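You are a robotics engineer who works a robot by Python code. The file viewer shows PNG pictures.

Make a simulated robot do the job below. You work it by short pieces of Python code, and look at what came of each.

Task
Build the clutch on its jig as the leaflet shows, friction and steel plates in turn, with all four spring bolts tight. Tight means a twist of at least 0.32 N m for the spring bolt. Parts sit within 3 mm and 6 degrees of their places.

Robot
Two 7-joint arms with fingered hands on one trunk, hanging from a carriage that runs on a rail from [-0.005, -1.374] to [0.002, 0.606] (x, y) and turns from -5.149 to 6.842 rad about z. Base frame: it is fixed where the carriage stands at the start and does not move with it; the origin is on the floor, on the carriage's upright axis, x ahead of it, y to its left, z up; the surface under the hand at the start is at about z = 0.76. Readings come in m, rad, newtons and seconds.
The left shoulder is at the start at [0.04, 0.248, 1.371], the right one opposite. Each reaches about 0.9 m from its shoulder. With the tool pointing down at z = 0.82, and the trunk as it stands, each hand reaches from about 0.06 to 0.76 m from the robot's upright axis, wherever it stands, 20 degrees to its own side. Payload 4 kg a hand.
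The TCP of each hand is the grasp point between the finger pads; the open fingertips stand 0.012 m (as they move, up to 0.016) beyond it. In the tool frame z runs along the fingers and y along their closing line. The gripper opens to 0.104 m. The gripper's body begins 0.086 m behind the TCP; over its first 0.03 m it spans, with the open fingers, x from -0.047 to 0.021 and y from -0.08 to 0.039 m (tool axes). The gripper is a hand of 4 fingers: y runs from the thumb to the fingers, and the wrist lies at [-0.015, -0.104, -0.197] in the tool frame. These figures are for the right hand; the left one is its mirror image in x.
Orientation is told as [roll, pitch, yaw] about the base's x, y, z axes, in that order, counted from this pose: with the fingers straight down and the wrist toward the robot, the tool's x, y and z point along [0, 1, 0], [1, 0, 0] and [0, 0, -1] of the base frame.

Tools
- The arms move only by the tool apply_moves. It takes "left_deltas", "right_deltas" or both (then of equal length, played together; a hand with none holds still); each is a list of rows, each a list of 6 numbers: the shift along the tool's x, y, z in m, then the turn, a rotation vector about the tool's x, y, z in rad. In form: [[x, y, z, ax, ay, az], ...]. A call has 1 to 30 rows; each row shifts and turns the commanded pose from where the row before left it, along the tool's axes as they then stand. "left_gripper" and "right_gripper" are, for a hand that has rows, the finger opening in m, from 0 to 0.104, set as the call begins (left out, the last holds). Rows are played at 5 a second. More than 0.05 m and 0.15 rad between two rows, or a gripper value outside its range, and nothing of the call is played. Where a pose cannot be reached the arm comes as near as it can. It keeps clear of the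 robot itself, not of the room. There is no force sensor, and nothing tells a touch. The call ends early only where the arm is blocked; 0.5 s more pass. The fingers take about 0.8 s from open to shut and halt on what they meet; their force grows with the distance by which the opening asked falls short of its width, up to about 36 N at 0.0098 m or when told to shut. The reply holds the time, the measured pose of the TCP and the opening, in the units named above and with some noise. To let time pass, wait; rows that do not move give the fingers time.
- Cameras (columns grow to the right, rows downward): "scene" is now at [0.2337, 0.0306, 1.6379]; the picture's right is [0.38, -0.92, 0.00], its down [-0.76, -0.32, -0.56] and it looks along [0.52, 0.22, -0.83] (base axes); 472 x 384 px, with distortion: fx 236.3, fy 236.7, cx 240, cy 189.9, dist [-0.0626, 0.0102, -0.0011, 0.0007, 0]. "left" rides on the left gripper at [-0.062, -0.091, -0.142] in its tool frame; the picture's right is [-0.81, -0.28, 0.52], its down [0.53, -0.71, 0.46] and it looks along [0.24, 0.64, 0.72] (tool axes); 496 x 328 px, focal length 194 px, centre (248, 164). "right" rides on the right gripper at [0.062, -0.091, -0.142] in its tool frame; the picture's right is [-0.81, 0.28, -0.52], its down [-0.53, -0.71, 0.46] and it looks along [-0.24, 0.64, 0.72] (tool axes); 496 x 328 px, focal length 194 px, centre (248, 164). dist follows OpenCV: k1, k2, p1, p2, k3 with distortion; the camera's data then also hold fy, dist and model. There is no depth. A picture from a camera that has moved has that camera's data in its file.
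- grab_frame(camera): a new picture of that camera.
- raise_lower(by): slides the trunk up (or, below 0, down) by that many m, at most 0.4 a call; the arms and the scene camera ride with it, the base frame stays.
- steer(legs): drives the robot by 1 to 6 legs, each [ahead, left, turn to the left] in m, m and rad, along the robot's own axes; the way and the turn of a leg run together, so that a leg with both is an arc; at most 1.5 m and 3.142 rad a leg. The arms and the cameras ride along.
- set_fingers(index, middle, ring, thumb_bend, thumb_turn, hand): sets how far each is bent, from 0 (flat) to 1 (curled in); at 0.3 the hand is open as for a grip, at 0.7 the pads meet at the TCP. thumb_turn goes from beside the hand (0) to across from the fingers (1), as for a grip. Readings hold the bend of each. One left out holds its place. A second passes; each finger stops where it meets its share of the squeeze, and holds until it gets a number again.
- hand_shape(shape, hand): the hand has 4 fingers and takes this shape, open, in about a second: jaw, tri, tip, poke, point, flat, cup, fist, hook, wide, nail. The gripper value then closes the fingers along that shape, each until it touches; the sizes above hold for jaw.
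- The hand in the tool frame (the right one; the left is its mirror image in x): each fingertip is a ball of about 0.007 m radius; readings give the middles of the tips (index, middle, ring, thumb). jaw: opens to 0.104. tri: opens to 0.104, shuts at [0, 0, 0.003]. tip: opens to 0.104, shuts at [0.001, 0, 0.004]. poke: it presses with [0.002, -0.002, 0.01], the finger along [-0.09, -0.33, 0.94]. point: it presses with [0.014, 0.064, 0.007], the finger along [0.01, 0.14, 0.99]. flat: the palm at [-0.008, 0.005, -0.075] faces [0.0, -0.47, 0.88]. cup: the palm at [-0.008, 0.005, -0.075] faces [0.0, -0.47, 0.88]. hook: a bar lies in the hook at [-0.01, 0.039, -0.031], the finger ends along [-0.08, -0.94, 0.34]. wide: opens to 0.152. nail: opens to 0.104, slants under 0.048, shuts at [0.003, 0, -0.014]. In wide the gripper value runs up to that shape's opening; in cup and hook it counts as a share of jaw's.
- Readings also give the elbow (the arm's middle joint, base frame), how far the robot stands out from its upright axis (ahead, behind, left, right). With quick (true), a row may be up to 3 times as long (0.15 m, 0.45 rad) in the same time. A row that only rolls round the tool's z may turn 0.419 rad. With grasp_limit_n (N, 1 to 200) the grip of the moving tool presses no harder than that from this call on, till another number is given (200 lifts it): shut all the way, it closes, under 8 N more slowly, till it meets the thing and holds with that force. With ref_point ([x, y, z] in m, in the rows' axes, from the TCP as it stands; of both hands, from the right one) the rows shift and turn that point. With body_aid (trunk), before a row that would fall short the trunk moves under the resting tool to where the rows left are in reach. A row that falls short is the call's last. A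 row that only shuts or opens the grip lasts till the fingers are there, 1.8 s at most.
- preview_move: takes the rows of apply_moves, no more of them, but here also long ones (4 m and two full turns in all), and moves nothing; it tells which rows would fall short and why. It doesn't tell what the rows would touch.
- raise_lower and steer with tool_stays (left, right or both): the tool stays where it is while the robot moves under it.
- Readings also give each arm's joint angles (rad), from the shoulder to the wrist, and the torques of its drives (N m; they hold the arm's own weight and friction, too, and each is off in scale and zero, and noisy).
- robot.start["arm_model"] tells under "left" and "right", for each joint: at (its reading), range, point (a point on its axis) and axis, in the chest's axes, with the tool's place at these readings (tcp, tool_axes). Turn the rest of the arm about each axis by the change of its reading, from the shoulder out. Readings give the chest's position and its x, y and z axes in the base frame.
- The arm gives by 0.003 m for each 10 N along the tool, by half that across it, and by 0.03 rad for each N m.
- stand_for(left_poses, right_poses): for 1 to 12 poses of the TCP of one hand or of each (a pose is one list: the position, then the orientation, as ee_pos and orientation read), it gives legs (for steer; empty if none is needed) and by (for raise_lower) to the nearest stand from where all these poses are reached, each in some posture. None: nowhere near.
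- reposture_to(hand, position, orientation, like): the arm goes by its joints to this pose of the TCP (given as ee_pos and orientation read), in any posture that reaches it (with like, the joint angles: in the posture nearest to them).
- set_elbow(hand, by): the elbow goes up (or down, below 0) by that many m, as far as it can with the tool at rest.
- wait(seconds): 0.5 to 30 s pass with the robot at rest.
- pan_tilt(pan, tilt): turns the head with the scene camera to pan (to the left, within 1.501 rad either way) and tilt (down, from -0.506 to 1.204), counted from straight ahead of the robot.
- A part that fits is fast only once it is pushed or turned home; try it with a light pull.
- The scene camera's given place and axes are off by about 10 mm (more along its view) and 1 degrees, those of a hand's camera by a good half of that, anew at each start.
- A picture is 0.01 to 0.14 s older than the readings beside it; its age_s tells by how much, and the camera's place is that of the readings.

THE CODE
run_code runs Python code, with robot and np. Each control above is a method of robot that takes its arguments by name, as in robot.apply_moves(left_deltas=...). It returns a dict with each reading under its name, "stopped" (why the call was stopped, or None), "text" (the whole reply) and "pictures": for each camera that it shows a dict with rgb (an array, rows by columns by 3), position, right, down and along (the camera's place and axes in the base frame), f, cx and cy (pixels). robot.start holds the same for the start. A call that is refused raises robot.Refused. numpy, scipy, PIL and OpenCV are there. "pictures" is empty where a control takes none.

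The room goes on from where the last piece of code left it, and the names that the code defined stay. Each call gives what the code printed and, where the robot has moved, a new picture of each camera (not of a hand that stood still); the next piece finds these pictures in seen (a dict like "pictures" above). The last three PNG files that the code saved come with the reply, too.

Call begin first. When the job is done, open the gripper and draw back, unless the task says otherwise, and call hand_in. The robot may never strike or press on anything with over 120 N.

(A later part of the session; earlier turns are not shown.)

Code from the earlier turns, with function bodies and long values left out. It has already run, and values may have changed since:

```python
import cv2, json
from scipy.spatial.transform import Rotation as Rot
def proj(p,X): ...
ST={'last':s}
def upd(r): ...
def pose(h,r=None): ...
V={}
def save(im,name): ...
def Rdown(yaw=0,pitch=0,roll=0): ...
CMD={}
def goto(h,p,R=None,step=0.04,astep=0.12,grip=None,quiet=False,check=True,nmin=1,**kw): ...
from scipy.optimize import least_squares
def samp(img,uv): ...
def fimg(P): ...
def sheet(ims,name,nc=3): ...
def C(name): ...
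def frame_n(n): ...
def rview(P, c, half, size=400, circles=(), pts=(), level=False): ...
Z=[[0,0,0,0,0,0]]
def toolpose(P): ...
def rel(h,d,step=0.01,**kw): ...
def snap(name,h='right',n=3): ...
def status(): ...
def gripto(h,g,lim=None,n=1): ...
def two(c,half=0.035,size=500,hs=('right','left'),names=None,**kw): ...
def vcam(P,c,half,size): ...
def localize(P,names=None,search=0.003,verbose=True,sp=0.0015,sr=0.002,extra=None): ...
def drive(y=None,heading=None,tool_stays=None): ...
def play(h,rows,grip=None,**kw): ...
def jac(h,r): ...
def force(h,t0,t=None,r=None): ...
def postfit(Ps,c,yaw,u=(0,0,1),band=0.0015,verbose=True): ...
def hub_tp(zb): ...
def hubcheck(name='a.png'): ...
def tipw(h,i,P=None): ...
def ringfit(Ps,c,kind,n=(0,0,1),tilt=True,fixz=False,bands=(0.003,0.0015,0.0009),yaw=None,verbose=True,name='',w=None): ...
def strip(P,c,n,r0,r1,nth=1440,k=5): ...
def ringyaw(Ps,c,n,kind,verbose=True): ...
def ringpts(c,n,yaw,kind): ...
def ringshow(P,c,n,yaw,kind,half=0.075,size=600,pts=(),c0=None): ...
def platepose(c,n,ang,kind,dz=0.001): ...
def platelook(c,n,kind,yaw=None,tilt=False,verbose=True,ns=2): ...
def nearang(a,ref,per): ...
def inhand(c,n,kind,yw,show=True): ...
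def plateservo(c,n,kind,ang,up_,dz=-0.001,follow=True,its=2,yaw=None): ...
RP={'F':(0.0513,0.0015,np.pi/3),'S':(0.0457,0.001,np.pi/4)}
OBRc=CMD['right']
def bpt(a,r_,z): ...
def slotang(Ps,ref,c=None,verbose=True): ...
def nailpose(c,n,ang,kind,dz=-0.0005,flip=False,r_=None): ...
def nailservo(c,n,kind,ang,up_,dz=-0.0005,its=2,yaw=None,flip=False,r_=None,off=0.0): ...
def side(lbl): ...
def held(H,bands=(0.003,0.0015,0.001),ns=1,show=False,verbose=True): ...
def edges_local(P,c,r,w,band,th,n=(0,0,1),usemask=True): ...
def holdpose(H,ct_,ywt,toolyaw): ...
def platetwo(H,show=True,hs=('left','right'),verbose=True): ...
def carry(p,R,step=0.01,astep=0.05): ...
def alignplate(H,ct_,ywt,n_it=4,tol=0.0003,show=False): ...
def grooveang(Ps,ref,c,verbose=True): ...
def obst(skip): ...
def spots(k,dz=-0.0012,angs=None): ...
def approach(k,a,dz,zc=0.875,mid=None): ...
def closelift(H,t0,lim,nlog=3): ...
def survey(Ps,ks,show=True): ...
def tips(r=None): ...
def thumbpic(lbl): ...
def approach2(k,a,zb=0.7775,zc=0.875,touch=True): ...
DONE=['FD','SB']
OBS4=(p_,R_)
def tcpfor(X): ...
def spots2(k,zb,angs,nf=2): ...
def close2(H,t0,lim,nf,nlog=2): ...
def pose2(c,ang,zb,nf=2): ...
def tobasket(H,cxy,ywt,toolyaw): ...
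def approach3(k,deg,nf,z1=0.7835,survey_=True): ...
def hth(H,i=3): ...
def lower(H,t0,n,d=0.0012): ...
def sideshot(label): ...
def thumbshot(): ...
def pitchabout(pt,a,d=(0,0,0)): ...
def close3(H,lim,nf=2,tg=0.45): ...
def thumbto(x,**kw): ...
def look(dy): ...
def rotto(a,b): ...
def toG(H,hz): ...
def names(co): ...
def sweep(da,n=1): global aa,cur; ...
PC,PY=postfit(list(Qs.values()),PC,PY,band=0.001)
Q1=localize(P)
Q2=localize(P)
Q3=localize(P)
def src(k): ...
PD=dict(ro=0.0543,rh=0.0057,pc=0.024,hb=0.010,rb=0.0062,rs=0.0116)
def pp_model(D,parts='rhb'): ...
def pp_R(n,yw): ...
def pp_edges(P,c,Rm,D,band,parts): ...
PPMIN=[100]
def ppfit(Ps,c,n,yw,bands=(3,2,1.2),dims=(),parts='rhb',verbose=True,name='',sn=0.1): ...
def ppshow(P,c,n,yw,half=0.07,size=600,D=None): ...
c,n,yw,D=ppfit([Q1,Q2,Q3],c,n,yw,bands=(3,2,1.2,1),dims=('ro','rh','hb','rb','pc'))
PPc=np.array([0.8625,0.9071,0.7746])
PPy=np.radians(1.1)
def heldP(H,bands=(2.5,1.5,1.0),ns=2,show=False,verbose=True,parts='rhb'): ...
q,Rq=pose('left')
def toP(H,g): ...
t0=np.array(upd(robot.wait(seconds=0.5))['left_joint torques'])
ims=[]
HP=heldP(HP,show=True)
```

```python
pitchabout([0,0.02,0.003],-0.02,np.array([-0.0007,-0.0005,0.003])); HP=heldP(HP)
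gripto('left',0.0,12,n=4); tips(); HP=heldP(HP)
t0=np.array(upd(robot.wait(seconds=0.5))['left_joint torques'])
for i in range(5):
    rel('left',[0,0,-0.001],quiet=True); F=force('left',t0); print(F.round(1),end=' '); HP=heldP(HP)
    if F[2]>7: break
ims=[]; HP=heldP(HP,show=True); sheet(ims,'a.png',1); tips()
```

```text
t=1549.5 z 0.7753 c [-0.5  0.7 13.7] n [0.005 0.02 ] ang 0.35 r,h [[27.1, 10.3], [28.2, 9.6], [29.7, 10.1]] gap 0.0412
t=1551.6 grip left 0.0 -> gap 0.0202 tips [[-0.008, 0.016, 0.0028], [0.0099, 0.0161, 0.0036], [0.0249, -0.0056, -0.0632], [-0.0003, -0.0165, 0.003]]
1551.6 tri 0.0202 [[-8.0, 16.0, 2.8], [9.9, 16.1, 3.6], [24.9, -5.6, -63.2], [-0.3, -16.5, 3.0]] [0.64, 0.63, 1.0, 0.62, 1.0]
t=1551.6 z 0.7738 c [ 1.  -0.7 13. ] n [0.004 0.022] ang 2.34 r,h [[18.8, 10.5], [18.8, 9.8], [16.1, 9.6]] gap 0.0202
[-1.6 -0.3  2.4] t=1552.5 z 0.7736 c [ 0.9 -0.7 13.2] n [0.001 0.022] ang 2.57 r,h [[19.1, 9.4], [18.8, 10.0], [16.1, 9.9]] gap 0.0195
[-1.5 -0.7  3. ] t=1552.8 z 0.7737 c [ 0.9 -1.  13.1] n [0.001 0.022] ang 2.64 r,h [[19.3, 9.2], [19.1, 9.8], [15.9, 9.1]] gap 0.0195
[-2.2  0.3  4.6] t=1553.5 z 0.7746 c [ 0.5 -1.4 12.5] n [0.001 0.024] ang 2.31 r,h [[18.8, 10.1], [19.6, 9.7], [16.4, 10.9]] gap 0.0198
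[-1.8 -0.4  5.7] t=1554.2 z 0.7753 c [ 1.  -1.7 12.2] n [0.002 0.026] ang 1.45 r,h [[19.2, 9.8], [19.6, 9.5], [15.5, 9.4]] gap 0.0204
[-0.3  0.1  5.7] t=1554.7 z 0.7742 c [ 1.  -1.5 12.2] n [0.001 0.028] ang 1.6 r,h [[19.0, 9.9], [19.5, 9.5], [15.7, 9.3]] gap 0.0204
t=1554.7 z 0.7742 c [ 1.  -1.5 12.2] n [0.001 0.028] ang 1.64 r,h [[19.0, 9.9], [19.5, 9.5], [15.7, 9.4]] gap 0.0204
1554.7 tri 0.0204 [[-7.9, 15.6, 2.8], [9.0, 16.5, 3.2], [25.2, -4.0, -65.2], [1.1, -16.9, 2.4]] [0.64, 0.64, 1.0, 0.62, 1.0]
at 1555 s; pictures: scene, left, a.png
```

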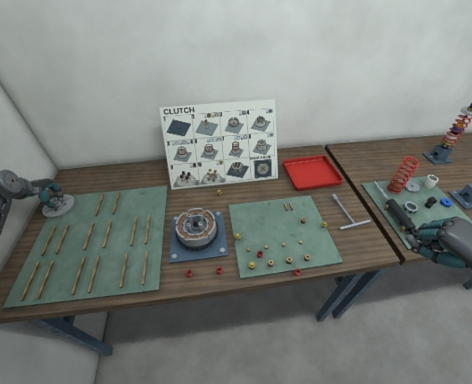

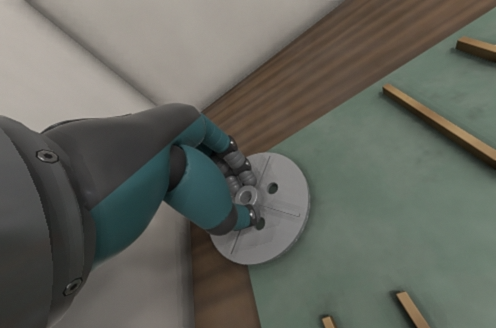

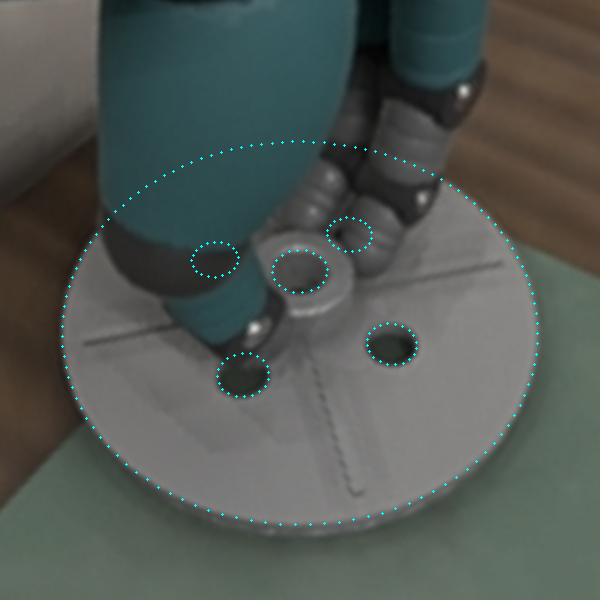

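```python
for i in range(4):
    rel('left',[0,0,0.002],quiet=True); HP=heldP(HP,ns=1)
for i in range(4):
    upd(robot.wait(seconds=1.5)); HP=heldP(HP,ns=2)
tips(); ims=[]; HP=heldP(HP,show=True); sheet(ims,'a.png',1)
```

```text
t=1555.1 z 0.7742 c [ 1.  -1.5 12.2] n [0.003 0.029] ang 1.64 r,h [[19.0, 9.9], [19.4, 9.6], [15.7, 9.4]] gap 0.0204
t=1555.7 z 0.7743 c [ 1.2 -1.1 12.4] n [0.003 0.022] ang 1.21 r,h [[19.0, 8.8], [19.0, 9.6], [15.4, 10.3]] gap 0.0205
t=1556.2 z 0.7748 c [ 0.5 -0.8 12.6] n [0.002 0.029] ang 1.8 r,h [[18.4, 9.0], [18.9, 9.7], [16.5, 10.6]] gap 0.0206
t=1556.9 z 0.7768 c [ 0.5 -0.8 12.4] n [0.002 0.047] ang 1.65 r,h [[18.2, 9.2], [18.7, 9.8], [15.4, 10.6]] gap 0.0206
t=1558.4 z 0.7767 c [ 0.6 -0.8 12.6] n [0.    0.037] ang 1.47 r,h [[18.3, 9.2], [17.7, 8.8], [15.3, 11.0]] gap 0.02
t=1559.9 z 0.7766 c [ 0.6 -0.8 12.6] n [0.001 0.037] ang 1.39 r,h [[18.3, 9.2], [17.7, 8.8], [15.3, 11.0]] gap 0.02
t=1561.4 z 0.7766 c [ 0.6 -0.8 12.6] n [0.001 0.037] ang 1.42 r,h [[18.3, 9.2], [17.7, 8.9], [15.3, 11.0]] gap 0.02
t=1562.9 z 0.7765 c [ 0.6 -0.8 12.7] n [0.001 0.037] ang 1.4 r,h [[18.3, 9.2], [17.7, 8.9], [15.3, 11.0]] gap 0.02
1562.9 tri 0.02 [[-7.8, 15.8, 4.0], [7.7, 15.8, 4.4], [24.1, -4.7, -66.1], [-0.2, -15.6, 1.1]] [0.63, 0.63, 1.0, 0.62, 1.0]
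t=1562.9 z 0.7766 c [ 0.6 -0.8 12.6] n [0.001 0.037] ang 1.41 r,h [[18.3, 9.2], [17.7, 8.9], [15.3, 11.0]] gap 0.02
at 1563 s; pictures: scene, left, a.png
```

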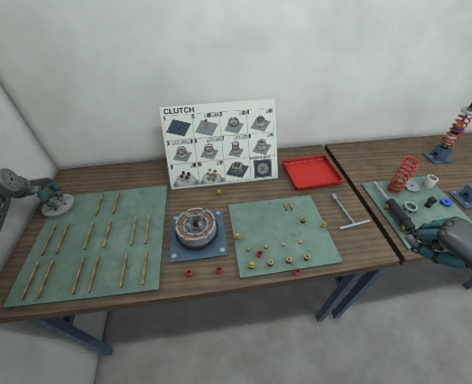

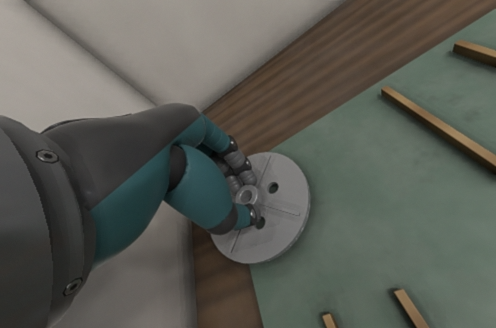

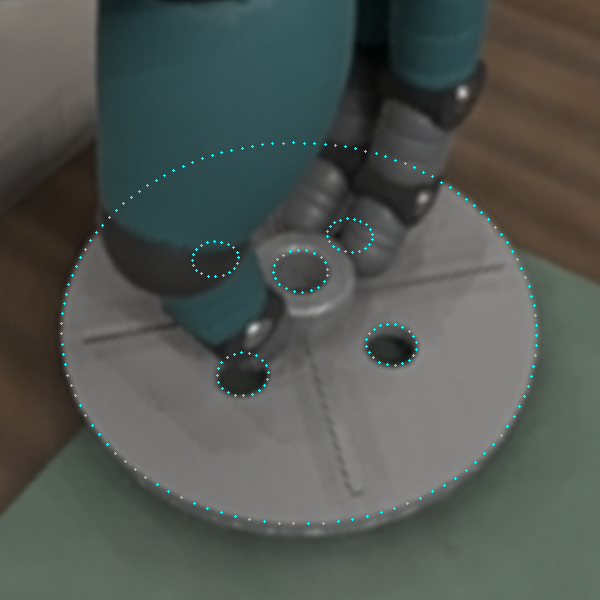

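```python
rel('left',[0,0,0.006],step=0.002,quiet=True); HP=heldP(HP); upd(robot.wait(seconds=2)); HP=heldP(HP)
assert HP['c'][2]<0.0135
rel('left',[0,0,0.008],step=0.002,quiet=True); HP=heldP(HP)
p0,R0_=CMD['left']
for s in (0.33,0.66,1.0):
    carry(p0+s*np.array([0.70-p0[0],0.60-p0[1],0]),None,0.01); HP=heldP(HP)
    assert HP['c'][2]<0.014
ims=[]; HP=heldP(HP,show=True); sheet(ims,'a.png',1); tips()
```

```text
t=1564.0 z 0.7828 c [ 0.6 -0.7 12.6] n [0.    0.037] ang 1.32 r,h [[18.3, 9.2], [17.7, 8.8], [15.3, 11.0]] gap 0.02
t=1566.0 z 0.7831 c [ 1.4 -0.6 12.6] n [0.007 0.057] ang 0.66 r,h [[18.4, 9.5], [18.6, 9.9], [16.0, 9.3]] gap 0.0195
t=1567.1 z 0.7916 c [ 1.3 -0.6 12.6] n [0.006 0.057] ang 1.1 r,h [[18.3, 9.5], [18.0, 10.2], [15.8, 10.2]] gap 0.0195
t=1570.7 z 0.7928 c [ 1.3 -0.7 12.8] n [0.002 0.057] ang 0.98 r,h [[18.4, 9.7], [18.2, 10.4], [16.0, 9.5]] gap 0.0188
t=1573.6 z 0.7929 c [ 1.4 -0.7 12.8] n [-0.005  0.058] ang 0.93 r,h [[18.4, 9.8], [18.2, 10.4], [16.1, 9.5]] gap 0.0188
t=1576.4 z 0.7923 c [ 1.4 -0.7 12.9] n [-0.009  0.059] ang 0.97 r,h [[18.4, 10.0], [18.1, 10.5], [16.1, 9.6]] gap 0.0187
t=1576.4 z 0.7923 c [ 1.4 -0.7 12.9] n [-0.009  0.058] ang 0.94 r,h [[18.4, 10.0], [18.1, 10.5], [16.1, 9.6]] gap 0.0187
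1576.4 tri 0.0187 [[-7.8, 15.8, 4.0], [8.8, 16.4, 3.4], [24.1, -4.7, -66.1], [1.4, -16.2, 2.4]] [0.63, 0.63, 1.0, 0.63, 1.0]
at 1576 s; pictures: scene, left, a.png
```

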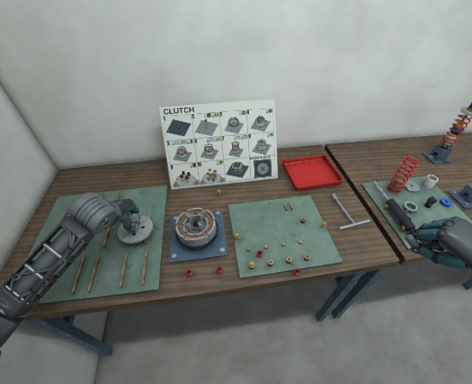

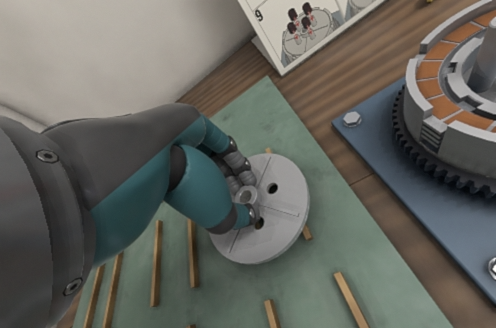

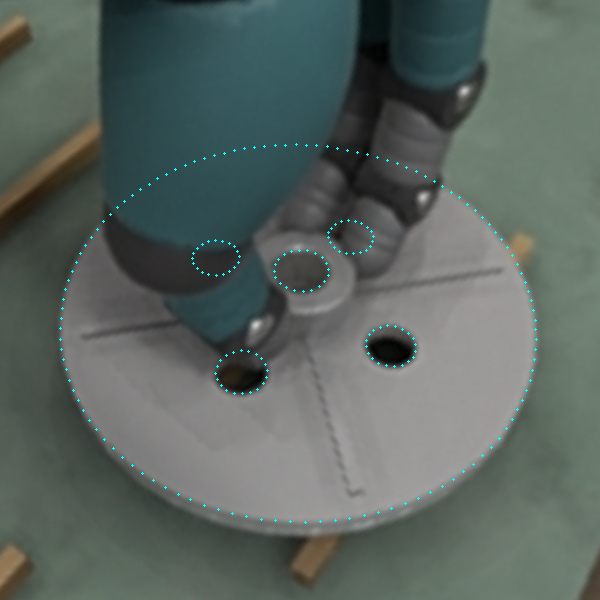

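```python
p,R=holdpose(HP,[0.705,0.588,0.790],0.0,0.0); carry(p,R,0.005); HP=heldP(HP)
t0=np.array(ST['last']['left_joint torques'])
for i in range(7):
    rel('left',[0,0,-0.0015],quiet=True); F=force('left',t0); print(F.round(1),end=' '); HP=heldP(HP,ns=1)
    if F[2]>3: break
play('left',Z*3,grip=0.042,grasp_limit_n=200); rel('left',[0,0,0.04],step=0.01,quiet=True)
drive(0.415,-0.093,tool_stays='left')
goto('right',OBRc[0]+[-0.03,-0.03,0.05],OBRc[1],quiet=True); goto('right',*OBRc)
P=snap('t','left',3); Q=localize(P); c,n,yw,D=ppfit([Q],[0.705,0.588,0.7826],[0,0,1],0.0,bands=(5,3,2,1.2)); PPc,PPy=c,yw; save(ppshow(Q,c,n,yw),'a.png')
```

```text
t=1577.7 z 0.7908 c [ 1.1 -0.8 12.9] n [-0.013  0.052] ang 1.14 r,h [[18.4, 9.9], [17.6, 11.3], [16.2, 9.8]] gap 0.0194
[ 1.  -0.2 -0.8] t=1578.2 z 0.7890 c [ 0.9 -0.9 13.1] n [-0.009  0.053] ang 1.35 r,h [[18.3, 10.1], [17.7, 11.5], [16.1, 10.0]] gap 0.0194
[ 0.7 -0.1 -0.4] t=1578.7 z 0.7868 c [ 0.9 -1.  13.1] n [-0.006  0.055] ang 1.27 r,h [[18.4, 10.0], [17.7, 11.5], [16.1, 9.9]] gap 0.0191
[ 0.5 -0.  -0.1] t=1579.1 z 0.7860 c [ 1.  -0.5 13.2] n [0.019 0.048] ang -1.76 r,h [[17.4, 9.9], [18.3, 10.7], [16.7, 9.9]] gap 0.0188
[ 0.6  0.  -0.3] t=1579.7 z 0.7841 c [ 0.8 -0.6 13.1] n [0.016 0.048] ang -1.54 r,h [[17.4, 9.9], [18.5, 10.6], [16.6, 9.8]] gap 0.0188
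[ 0.8 -0.1 -0.1] t=1580.1 z 0.7812 c [ 0.8 -0.6 13.1] n [0.015 0.051] ang -1.32 r,h [[17.4, 9.9], [18.5, 10.7], [16.6, 9.8]] gap 0.0188
[ 1.9 -0.6  0.2] t=1580.6 z 0.7830 c [ 0.8 -0.7 12.9] n [0.001 0.06 ] ang -1.12 r,h [[17.3, 10.0], [17.1, 10.5], [16.6, 9.5]] gap 0.0189
[-1.1  0.1  4.5] t=1581.1 z 0.7829 c [ 0.9 -0.7 13. ] n [-0.004  0.058] ang -1.06 r,h [[17.4, 10.1], [17.2, 10.5], [16.6, 9.5]] gap 0.0189
t=1590.5 left: [0.706, 0.578, 0.8338] [-0.009, -0.058, -0.028] gap 0.0429 | right: [0.6202, 0.198, 1.0005] [-0.259, -0.695, 1.144] gap 0.0 stopped: None
robot [0.0025, 0.4116, -0.101] chest [0.0019, 0.4114, 1.1171] out [0.745, 0.094, 0.455, 0.508] elbows [0.297, 0.7586, 0.9122] [0.1911, -0.0375, 0.9298] stopped None
t=1593.1 right [0.7531, 0.2757, 0.9043] [-0.263, -0.694, 1.146] gap 0.0 err mm [ 1.4 -2.9  0.1] mrad [-2. -1. -4.]
loc left [] 29 dv [ 0.3  0.7  1.4  0.7 -0.6  0.2] sd [0.1  0.06 0.07 0.33 1.03 0.46] med res 0.37
 c [0.6983 0.5849 0.7829] n [ 0.    -0.004] yaw -1.34 pts 179 inl 0.97 [[101, 20, 0, 20, 20, 12]] {}
at 1593 s; pictures: scene, right, left, a.png
```

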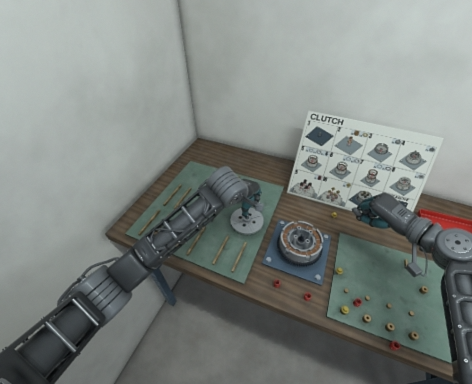

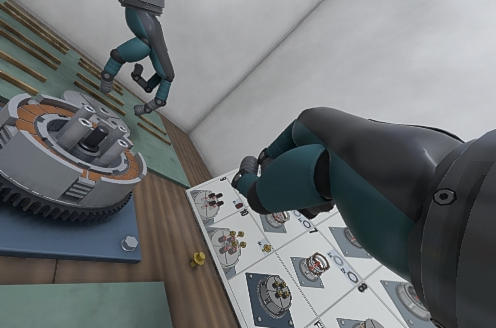

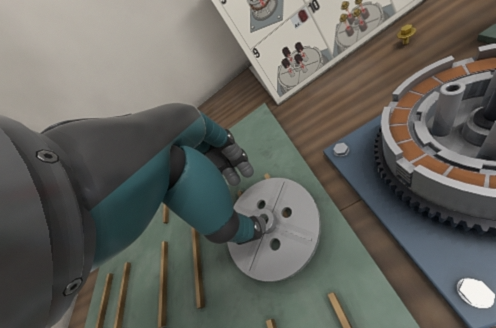

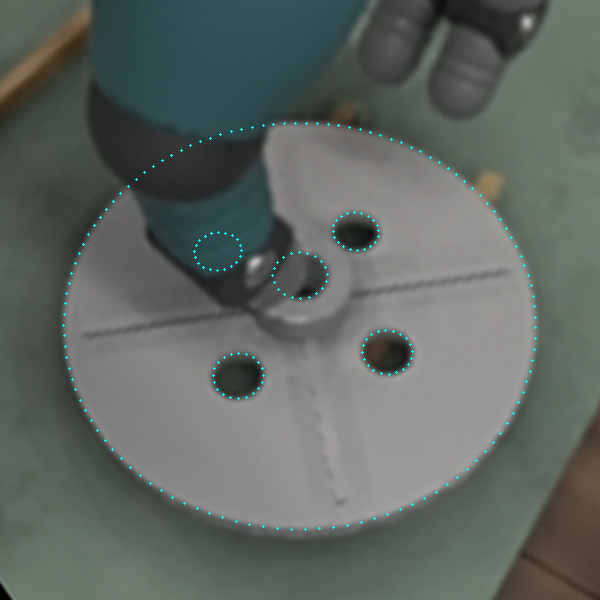

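```python
Rg=Rdown(PPy)@Rot.from_rotvec([-0.02,0,0]).as_matrix(); gP=np.array([0.0005,-0.0006,0.0135])
goto('left',PPc-Rg@(gP+[0,0,0.012]),Rg,step=0.01,quiet=True)
q,Rq=pose('left'); HP=dict(c=Rq.T@(PPc-q),n=Rq.T@[0,0,1.],d=Rq.T@[np.cos(PPy),np.sin(PPy),0],kind='P'); HP=heldP(HP,bands=(5,3,2,1.2))
HP=toP(HP,gP+[0,0,0.003]); HP=toP(HP,gP+[0,0,0.0003])
gripto('left',0.0,10,n=4); HP=heldP(HP)
t0=np.array(upd(robot.wait(seconds=0.5))['left_joint torques'])
for i in range(5):
    rel('left',[0,0,-0.001],quiet=True); F=force('left',t0); print(F.round(1),end=' '); HP=heldP(HP)
    if F[2]>4.5: break
for i in range(3):
    rel('left',[0,0,0.004],step=0.002,quiet=True); HP=heldP(HP,ns=1)
upd(robot.wait(seconds=1.5)); HP=heldP(HP); tips()
```

```text
t=1594.1 z 0.7830 c [ 1.2 -1.7 26.9] n [-0.001  0.022] ang -0.13 r,h [[30.5, 23.7], [29.7, 24.0], [27.7, 23.0]] gap 0.0429
t=1595.1 z 0.7823 c [ 1.2 -0.5 15.8] n [0.    0.024] ang 0.47 r,h [[29.6, 12.6], [28.8, 12.8], [28.7, 11.8]] gap 0.0429
t=1596.3 z 0.7805 c [ 0.4 -0.  14.1] n [-0.001  0.023] ang 0.5 r,h [[29.0, 10.8], [28.6, 11.1], [29.0, 10.1]] gap 0.0429
t=1598.5 grip left 0.0 -> gap 0.0184 tips [[-0.0079, 0.0154, 0.0045], [0.0092, 0.016, 0.0041], [0.0251, -0.0077, -0.0622], [0.001, -0.0162, 0.0028]]
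t=1598.5 z 0.7815 c [ 1.2 -1.3 12.8] n [-0.     0.027] ang -0.77 r,h [[18.8, 8.7], [18.9, 9.1], [15.1, 9.6]] gap 0.0184
[-0.8 -0.   1.6] t=1599.6 z 0.7815 c [ 1.2 -1.4 12.9] n [-0.007  0.027] ang -0.79 r,h [[18.9, 8.9], [18.9, 9.2], [15.6, 9.1]] gap 0.0184
[-0.1  0.1  1.4] t=1599.8 z 0.7817 c [ 1.2 -1.5 12.7] n [-0.002  0.026] ang -0.79 r,h [[18.3, 9.2], [19.0, 9.1], [15.4, 9.0]] gap 0.0184
[-1.7  0.2  4.2] t=1600.2 z 0.7814 c [ 1.2 -1.6 12.7] n [-0.     0.027] ang -0.83 r,h [[18.3, 9.1], [19.0, 10.0], [15.4, 8.9]] gap 0.0188
[-1.1  0.8  4.9] t=1600.5 z 0.7816 c [ 1.3 -1.8 12.5] n [-0.001  0.029] ang -0.83 r,h [[18.5, 9.0], [19.3, 9.8], [15.1, 8.7]] gap 0.0188
t=1601.8 z 0.7826 c [ 0.9 -1.4 12.8] n [-0.009  0.024] ang 0.4 r,h [[18.2, 9.2], [19.1, 9.5], [15.8, 9.0]] gap 0.0168
t=1602.5 z 0.7872 c [ 0.9 -1.4 12.9] n [-0.011  0.023] ang 0.57 r,h [[18.1, 9.3], [19.1, 9.5], [15.8, 9.0]] gap 0.0167
t=1604.0 z 0.7908 c [ 0.9 -1.4 12.9] n [-0.012  0.023] ang 0.51 r,h [[18.1, 9.2], [19.1, 9.5], [15.8, 9.0]] gap 0.0167
t=1605.5 z 0.7907 c [ 1.2 -1.2 12.9] n [0.016 0.043] ang -0.12 r,h [[18.1, 9.4], [18.5, 10.1], [16.2, 8.7]] gap 0.0168
1605.5 tri 0.0168 [[-8.0, 14.7, 4.1], [8.9, 16.1, 3.7], [25.5, -4.2, -67.4], [0.4, -17.0, 3.5]] [0.64, 0.63, 1.0, 0.63, 1.0]
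at 1606 s; pictures: scene, left
```

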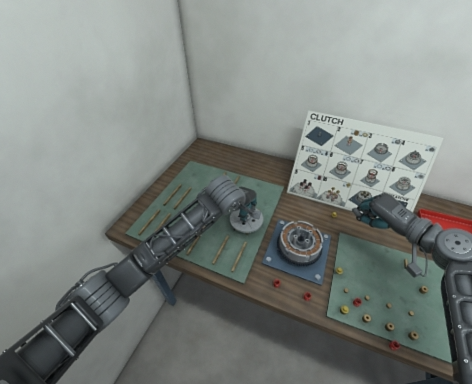

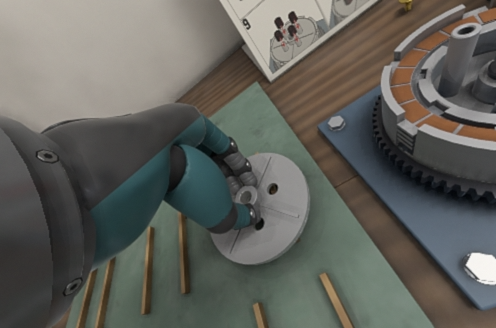

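```python
ywt=PY+np.pi/4; PPMIN[0]=60
carry(CMD['left'][0]+[0,0,0.885-CMD['left'][0][2]],None,0.012); HP=heldP(HP,ns=1)
p,R=holdpose(HP,[PC[0]+0.001,PC[1]+0.002,0.87],ywt,-0.85); carry(p,R,0.013,0.06); HP=heldP(HP)
rel('left',[0,0,-0.012],step=0.006,quiet=True)
def pptwo(H,show=False):
    Qs={h:localize(snap('k'+h,h,2),verbose=False) for h in ('left','right')}; q,Rq=toolpose(V['kleft']); d=Rq@H['d']
    c1,n1,y1,D=ppfit([Qs['left']],q+Rq@H['c'],Rq@H['n'],np.arctan2(d[1],d[0]),bands=(2.5,1.5,1.0),verbose=False)
    c,n,yw,D=ppfit([Qs['left'],Qs['right']],c1,n1,y1,bands=(2,1.2,1.0),parts=['rhb','rh'],verbose=False)
    print('  left',c1.round(4),n1[:2].round(3),round(np.degrees(y1),2),'both',c.round(4),n[:2].round(3),round(np.degrees(yw),2),'lm',V['kleft']['nlm'],V['kright']['nlm'])
    if show: ims.extend(ppshow(P,c,n,yw,0.08,800) for P in Qs.values())
    H=dict(c=Rq.T@(c-q),n=Rq.T@n,d=Rq.T@pp_R(n,yw)[:,0],kind='P')
    return H,c,n,yw
ims=[]; HP,c,n,yw=pptwo(HP,True); sheet(ims,'a.png',2)
```

```text
t=1607.4 z 0.8721 c [ 1.2 -1.3 13. ] n [0.016 0.047] ang 0.13 r,h [[18.1, 9.5], [18.5, 10.2], [16.2, 8.7]] gap 0.0168
t=1610.8 z 0.8683 c [ 1.1 -1.3 12.9] n [0.018 0.047] ang -0.19 r,h [[18.2, 9.4], [18.6, 10.2], [16.1, 8.7]] gap 0.0168
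  left [0.6654 0.4035 0.8579] [0.001 0.006] -48.73 both [0.6653 0.4036 0.8581] [0.003 0.004] -48.75 lm 10 6
at 1612 s; pictures: scene, left, a.png
```

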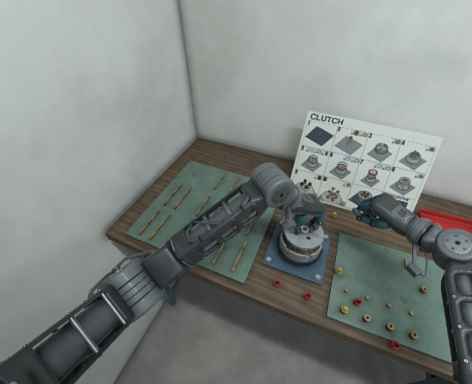

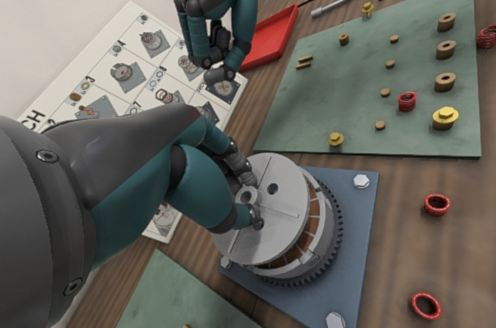

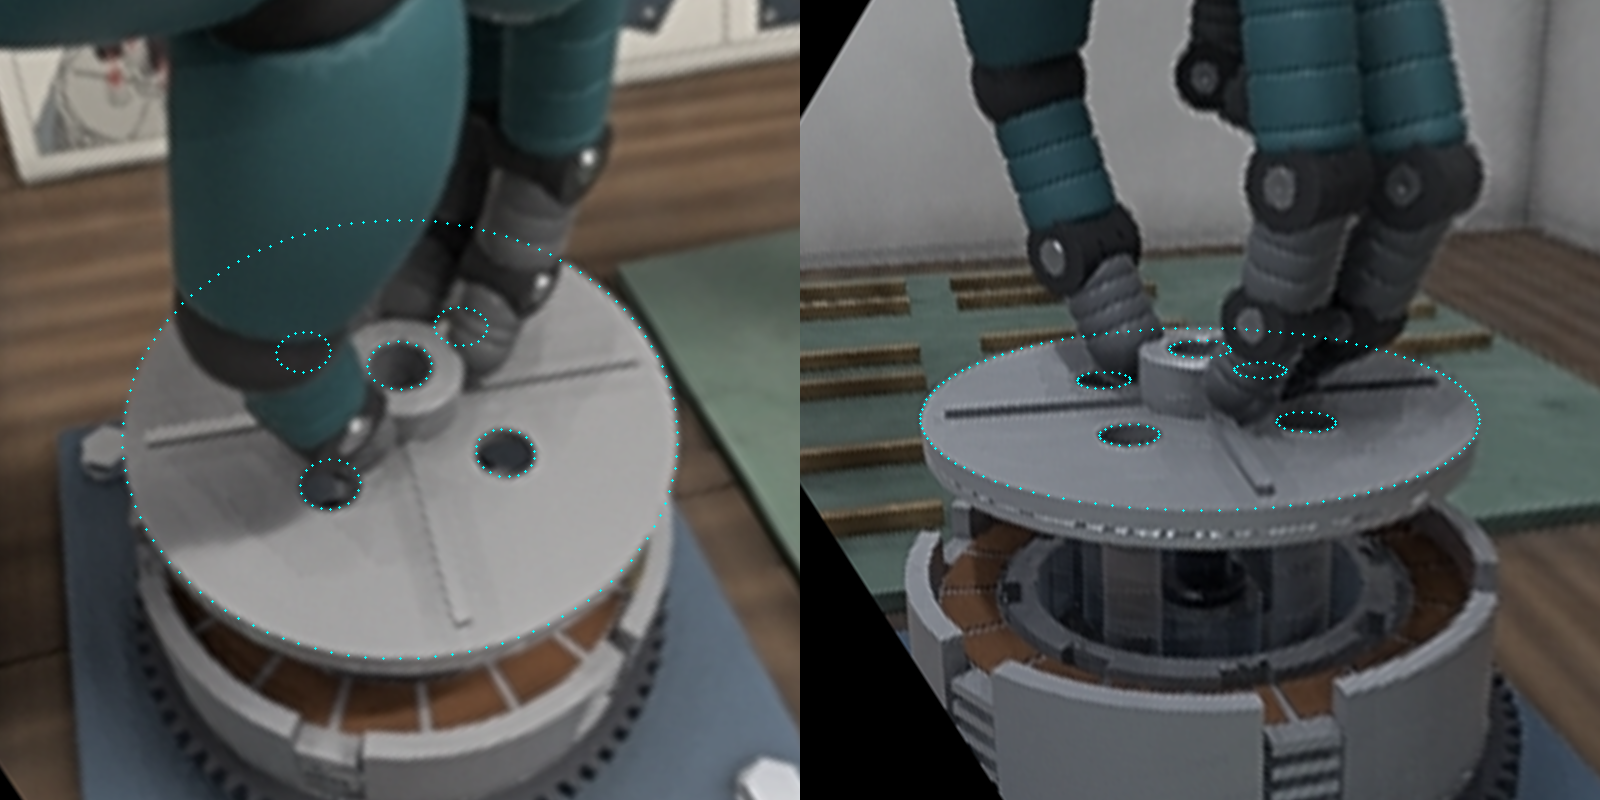

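```python
def ppstep(z,g=0.6):
    global HP,c,n,yw
    e=np.array([PC[0],PC[1],z])-c; a=np.cross(n,[0,0,1.]); a[2]=nearang(ywt,yw,np.pi/2)-yw
    if np.abs(a[:2]).max()<0.008: a[:2]=0
    if abs(a[2])<0.004: a[2]=0
    e[:2]*=g*(np.abs(e[:2])>0.00015)
    assert np.abs(e).max()<0.008 and np.abs(a).max()<0.08
    D=Rot.from_rotvec(a*0.7).as_matrix(); p0,Rc=CMD['left']; cc=p0+Rc@HP['c']
    goto('left',cc+e+D@(p0-cc),D@Rc,step=0.003,quiet=True,check=False); HP,c,n,yw=pptwo(HP)
ppstep(0.854); ppstep(0.8515); t0=np.array(ST['last']['left_joint torques'])
for i in range(3):
    if np.abs(c[:2]-PC[:2]).max()<0.0003 and abs(nearang(ywt,yw,np.pi/2)-yw)<0.008: break
    ppstep(0.8515)
for z in (0.850,0.8485,0.847,0.8458):
    ppstep(z,0.4); F=force('left',t0); print(F.round(1))
    if F[2]>3.5 or np.abs(n[:2]).max()>0.04: break
ims=[]; HP,c,n,yw=pptwo(HP,True); sheet(ims,'a.png',2)
```

```text
left [0.6645 0.4032 0.8525] [-0.006  0.01 ] -47.22 both [0.6644 0.4033 0.8527] [-0.004  0.011] -47.11 lm 15 8
  left [0.6641 0.4035 0.8526] [0.025 0.03 ] -49.35 both [0.6641 0.4035 0.8526] [0.026 0.029] -49.29 lm 13 7
  left [0.665  0.4033 0.851 ] [0.006 0.009] -49.06 both [0.6647 0.4034 0.8513] [0.009 0.006] -49.02 lm 13 8
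  left [0.6648 0.4035 0.8512] [-0.002  0.005] -49.04 both [0.6646 0.4036 0.8516] [0.005 0.006] -48.95 lm 11 7
  left [0.6644 0.4034 0.8505] [-0.002  0.005] -48.54 both [0.6642 0.4035 0.8507] [0.003 0.004] -48.46 lm 13 8
  left [0.6652 0.4041 0.8506] [-0.008  0.014] -50.78 both [0.6649 0.4042 0.8511] [-0.007  0.012] -50.52 lm 11 7
[-0.8 -0.  -0.3]
  left [0.6657 0.4033 0.8485] [ 0.009 -0.007] -50.19 both [0.6653 0.4035 0.849 ] [ 0.018 -0.005] -50.15 lm 12 8
[-0.7  0.5  1.1]
  left [0.6654 0.403  0.8451] [0.03  0.009] -51.45 both [0.6651 0.403  0.8456] [0.031 0.007] -51.26 lm 12 8
[-0.9 -0.4  0.2]
  left [0.6649 0.403  0.8458] [-0.001  0.009] -46.56 both [0.6644 0.4031 0.8465] [0.002 0.005] -46.48 lm 11 8
[-0.5 -0.6 -0.3]
  left [0.6649 0.403  0.8458] [0.001 0.009] -46.55 both [0.6646 0.4031 0.8463] [0.002 0.006] -46.48 lm 11 8
at 1617 s; pictures: scene, left, a.png
```

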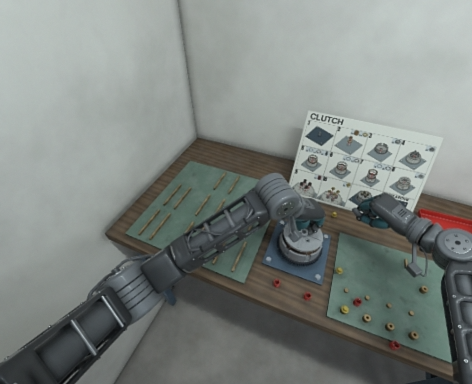

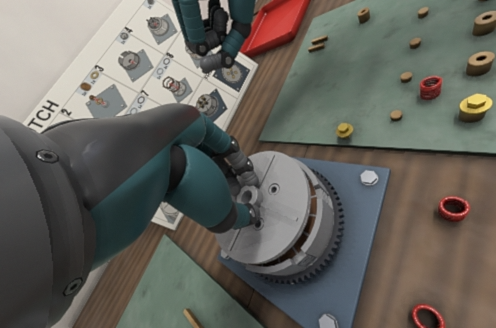

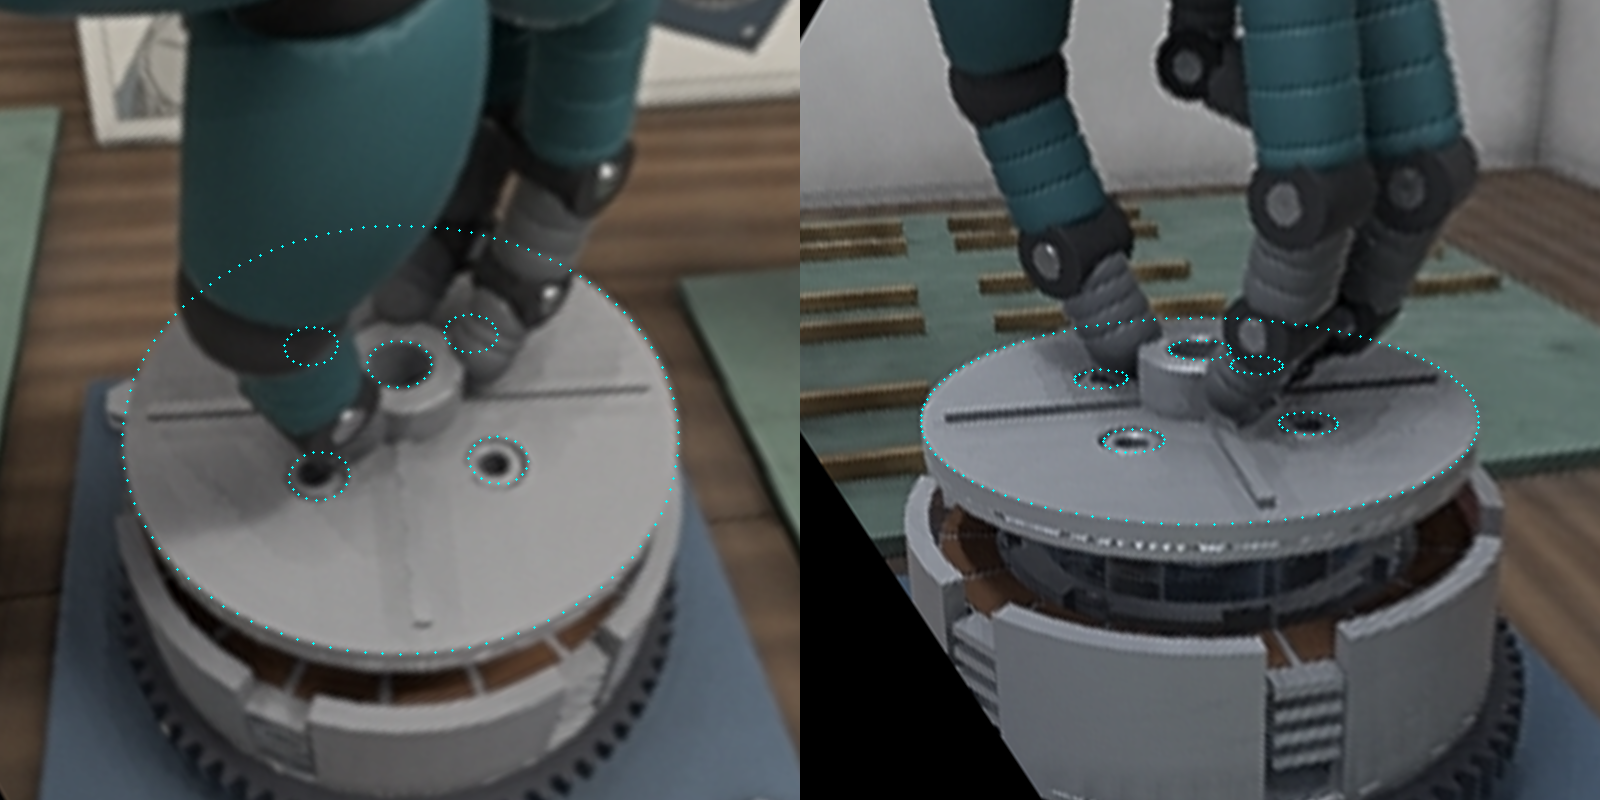

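```python
play('left',Z*3,grip=0.032,grasp_limit_n=200); rel('left',[0,0,0.03],step=0.008,quiet=True)
ims=[]; Qs=two([PC[0],PC[1],0.828],0.08,800,hs=('left','right'))
c,n,yw,D=ppfit(list(Qs.values()),[PC[0],PC[1],0.825],[0,0,1],ywt,bands=(4,2,1.2),parts='r')
sheet(ims,'a.png',2)
```

```text
c [0.665  0.4033 0.8252] n [0.001 0.001] yaw 58.2 pts 211 inl 0.92 [[104], [101]] {}
at 1620 s; pictures: scene, left, a.png
```

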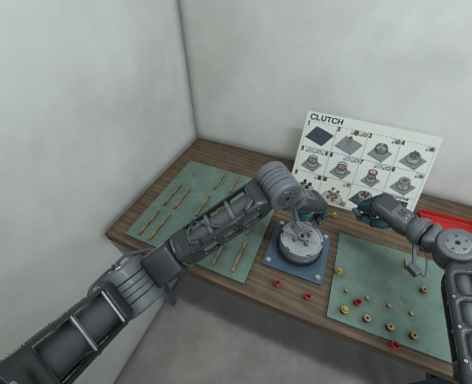

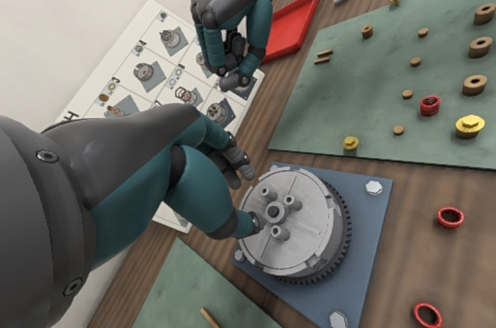

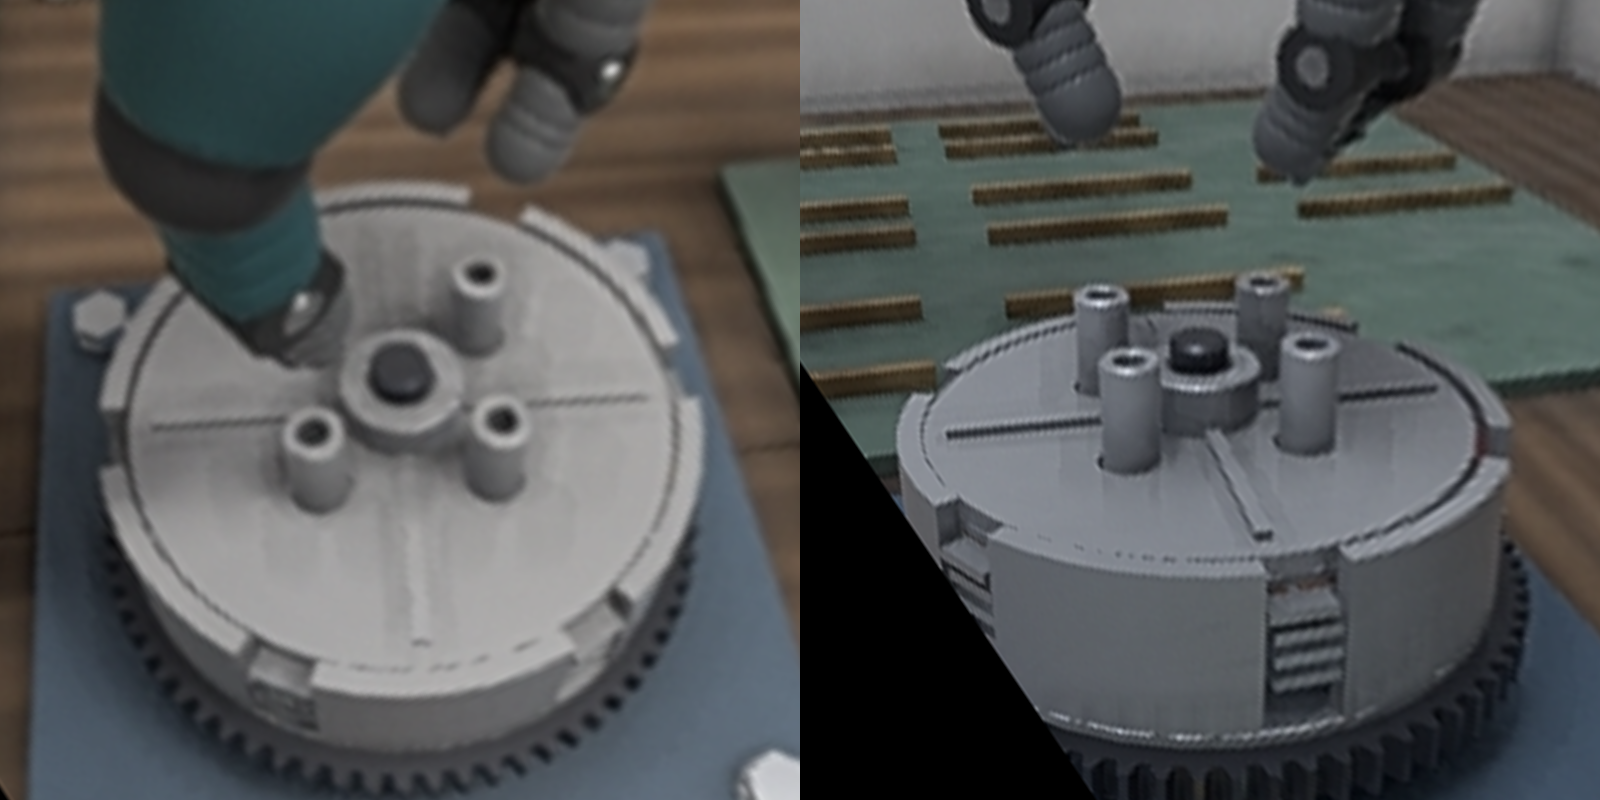

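```python
DONE.append('PP') if isinstance(DONE,list) else None
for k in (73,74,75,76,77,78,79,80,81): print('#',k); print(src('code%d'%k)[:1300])
```

```text
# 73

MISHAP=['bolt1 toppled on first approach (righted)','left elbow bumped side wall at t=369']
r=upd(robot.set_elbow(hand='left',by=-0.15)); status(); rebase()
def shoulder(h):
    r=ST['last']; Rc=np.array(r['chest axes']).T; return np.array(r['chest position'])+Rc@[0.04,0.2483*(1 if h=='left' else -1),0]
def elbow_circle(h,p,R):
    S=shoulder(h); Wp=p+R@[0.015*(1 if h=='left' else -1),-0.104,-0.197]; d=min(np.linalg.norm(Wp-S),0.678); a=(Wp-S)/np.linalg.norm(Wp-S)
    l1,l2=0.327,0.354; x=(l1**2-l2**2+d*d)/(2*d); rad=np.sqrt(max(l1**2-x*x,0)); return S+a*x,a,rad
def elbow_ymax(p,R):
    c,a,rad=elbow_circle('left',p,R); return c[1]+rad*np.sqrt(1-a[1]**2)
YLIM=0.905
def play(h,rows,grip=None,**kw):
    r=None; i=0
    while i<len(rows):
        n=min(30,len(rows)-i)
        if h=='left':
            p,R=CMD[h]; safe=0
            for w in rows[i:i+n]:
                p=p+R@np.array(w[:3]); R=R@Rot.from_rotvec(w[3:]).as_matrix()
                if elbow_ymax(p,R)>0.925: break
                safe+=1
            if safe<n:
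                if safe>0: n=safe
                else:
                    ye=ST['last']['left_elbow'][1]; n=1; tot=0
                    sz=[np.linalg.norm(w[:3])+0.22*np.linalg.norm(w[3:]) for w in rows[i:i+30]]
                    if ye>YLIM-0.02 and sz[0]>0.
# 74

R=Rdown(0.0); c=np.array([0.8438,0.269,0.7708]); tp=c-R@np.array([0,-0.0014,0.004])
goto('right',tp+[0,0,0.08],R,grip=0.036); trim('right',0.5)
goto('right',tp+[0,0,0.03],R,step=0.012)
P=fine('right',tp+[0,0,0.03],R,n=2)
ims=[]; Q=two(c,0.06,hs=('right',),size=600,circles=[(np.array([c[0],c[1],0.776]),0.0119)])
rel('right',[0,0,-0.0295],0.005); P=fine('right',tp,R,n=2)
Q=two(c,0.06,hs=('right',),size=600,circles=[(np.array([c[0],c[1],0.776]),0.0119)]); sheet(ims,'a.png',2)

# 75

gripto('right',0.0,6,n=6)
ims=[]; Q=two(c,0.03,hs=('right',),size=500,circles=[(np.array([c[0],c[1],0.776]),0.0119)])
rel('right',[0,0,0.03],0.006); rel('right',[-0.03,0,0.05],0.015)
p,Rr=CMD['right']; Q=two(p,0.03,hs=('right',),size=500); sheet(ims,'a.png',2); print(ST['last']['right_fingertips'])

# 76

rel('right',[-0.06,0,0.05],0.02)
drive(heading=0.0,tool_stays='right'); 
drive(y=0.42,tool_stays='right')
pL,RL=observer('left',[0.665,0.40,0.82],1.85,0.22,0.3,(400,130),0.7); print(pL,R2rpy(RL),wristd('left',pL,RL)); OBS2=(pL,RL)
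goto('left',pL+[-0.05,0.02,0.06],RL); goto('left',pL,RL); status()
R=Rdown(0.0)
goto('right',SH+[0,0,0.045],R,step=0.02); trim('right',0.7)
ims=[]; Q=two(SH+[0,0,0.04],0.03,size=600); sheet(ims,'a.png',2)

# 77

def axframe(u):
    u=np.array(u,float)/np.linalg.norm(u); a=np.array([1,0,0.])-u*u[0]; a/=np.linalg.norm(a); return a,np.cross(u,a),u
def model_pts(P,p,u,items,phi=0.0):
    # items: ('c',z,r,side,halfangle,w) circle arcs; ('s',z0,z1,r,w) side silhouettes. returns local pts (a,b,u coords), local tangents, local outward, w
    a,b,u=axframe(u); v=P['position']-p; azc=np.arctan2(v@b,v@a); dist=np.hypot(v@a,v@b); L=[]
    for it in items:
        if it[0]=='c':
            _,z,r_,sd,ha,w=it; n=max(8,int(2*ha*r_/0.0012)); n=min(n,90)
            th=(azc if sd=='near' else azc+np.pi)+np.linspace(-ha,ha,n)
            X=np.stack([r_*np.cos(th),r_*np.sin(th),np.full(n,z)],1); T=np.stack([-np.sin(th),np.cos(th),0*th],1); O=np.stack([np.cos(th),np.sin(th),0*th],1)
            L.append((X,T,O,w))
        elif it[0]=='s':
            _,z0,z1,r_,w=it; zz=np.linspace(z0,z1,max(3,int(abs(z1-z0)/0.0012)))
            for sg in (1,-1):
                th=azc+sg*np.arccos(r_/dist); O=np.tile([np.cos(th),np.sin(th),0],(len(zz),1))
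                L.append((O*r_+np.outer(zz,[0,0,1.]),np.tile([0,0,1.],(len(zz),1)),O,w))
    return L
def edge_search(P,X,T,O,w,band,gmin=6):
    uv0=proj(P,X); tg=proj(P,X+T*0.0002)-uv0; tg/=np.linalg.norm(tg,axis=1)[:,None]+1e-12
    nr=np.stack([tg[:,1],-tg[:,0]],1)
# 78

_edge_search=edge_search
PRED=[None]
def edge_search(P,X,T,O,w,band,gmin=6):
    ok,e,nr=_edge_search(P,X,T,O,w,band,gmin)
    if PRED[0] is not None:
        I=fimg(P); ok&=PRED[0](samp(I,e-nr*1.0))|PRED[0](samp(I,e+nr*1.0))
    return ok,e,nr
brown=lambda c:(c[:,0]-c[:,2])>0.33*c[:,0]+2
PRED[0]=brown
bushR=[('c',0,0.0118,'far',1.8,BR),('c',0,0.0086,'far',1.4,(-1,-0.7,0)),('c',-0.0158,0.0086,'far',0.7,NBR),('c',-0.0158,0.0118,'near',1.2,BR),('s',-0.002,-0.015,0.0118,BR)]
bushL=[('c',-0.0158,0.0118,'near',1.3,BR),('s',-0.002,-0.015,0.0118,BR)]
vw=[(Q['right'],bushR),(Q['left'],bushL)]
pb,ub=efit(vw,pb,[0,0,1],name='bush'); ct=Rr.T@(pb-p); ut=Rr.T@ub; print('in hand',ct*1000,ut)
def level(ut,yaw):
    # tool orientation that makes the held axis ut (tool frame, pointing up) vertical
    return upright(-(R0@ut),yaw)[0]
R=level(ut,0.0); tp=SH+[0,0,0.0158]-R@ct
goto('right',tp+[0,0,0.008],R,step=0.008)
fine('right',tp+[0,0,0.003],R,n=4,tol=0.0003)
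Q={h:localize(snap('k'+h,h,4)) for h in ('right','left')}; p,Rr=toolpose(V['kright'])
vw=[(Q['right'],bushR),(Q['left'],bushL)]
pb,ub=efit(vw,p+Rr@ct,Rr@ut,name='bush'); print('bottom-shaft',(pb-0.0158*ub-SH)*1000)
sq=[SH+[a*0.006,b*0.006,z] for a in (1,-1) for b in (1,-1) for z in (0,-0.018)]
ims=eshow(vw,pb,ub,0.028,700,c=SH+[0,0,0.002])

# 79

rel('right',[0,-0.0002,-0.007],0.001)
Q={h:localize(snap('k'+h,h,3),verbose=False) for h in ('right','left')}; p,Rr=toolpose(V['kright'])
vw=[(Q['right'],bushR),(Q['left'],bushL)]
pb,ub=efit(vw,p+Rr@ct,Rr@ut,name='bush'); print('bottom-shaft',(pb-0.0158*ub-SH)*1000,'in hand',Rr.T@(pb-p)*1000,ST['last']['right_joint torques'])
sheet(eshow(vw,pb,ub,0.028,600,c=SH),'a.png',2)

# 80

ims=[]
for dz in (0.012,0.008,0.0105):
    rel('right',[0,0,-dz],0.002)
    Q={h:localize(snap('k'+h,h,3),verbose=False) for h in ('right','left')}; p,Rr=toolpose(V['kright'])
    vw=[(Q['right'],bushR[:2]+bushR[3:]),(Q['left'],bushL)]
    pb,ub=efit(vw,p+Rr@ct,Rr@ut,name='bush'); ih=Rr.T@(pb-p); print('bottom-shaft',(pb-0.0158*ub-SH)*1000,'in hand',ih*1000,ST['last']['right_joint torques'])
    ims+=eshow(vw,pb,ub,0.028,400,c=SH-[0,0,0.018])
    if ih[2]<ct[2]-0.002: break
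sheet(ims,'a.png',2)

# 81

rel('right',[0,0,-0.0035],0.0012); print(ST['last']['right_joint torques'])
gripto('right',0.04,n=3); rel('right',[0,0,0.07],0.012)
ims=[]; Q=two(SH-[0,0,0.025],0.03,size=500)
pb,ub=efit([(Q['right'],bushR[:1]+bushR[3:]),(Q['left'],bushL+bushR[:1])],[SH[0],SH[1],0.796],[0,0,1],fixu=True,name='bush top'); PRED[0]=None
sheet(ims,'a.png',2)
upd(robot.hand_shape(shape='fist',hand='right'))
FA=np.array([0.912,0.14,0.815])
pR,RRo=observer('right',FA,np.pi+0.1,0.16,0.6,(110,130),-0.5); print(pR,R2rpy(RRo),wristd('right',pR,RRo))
at 1620 s; pictures: none, as the robot has not moved
```

```python
goto('right',[0.66,0.22,0.95],Rdown(0.6),quiet=True); upd(robot.hand_shape(shape='tri',hand='right')); play('right',Z,grip=0.034,grasp_limit_n=200)
rel('left',[0,0.03,0.04],step=0.02,quiet=True); upd(robot.hand_shape(shape='fist',hand='left'))
goto('left',OBS4[0]+[-0.02,0.04,0.05],OBS4[1],quiet=True); goto('left',*OBS4)
goto('right',[0.53,0.35,0.86],Rdown(0.3)); status()
red=lambda im:(lambda f:(f[...,0]-f[...,1])/(f[...,0]+25.))(im.astype(float))
SPR=[(0,0.018,0.0085)]
P=snap('t','right',3); Q=localize(P)
SP={'D':np.array([0.5298,0.3475,0.778]),'C':np.array([0.535,0.432,0.778]),'A':np.array([0.5585,0.2244,0.786]),'B':np.array([0.490,0.1302,0.778])}
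ims=[rview(Q,SP[k]-[0,0,0.009],0.025,500) for k in 'DC']; QL=localize(snap('kleft','left',3)); ims.append(rview(QL,[PC[0],PC[1],0.84],0.06,500))
sheet(ims,'a.png',3)
```

```text
t=1629.8 left [0.7763, 0.4719, 0.8803] [0.199, -0.683, -1.161] gap 0.0002 err mm [ 0.5  0.4 -1.3] mrad [-0.  1.  2.]
t=1631.5 right [0.5316, 0.3511, 0.8589] [0.001, -0.004, 0.299] gap 0.0342 err mm [ 1.6  1.1 -1.1] mrad [ 2. -4. -1.]
robot [0.0025, 0.4116, -0.101] chest [0.002, 0.4114, 1.1173] out [0.79, 0.094, 0.387, 0.433] elbows [0.3247, 0.704, 0.9241] [0.253, 0.0237, 0.9383] stopped None
loc right ['hold1', 'hold2', 'peg2', 'peg3'] 29 dv [-0.7  1.6 -1.1  2.   0.3 -2. ] sd [0.07 0.08 0.09 0.29 0.63 0.42] med res 0.23
loc left [] 12 dv [-2.1 -0.3  0.5  4.7  0.3  1.6] sd [0.29 0.15 0.32 0.62 1.14 0.58] med res 0.29
at 1632 s; pictures: scene, right, left, a.png
```

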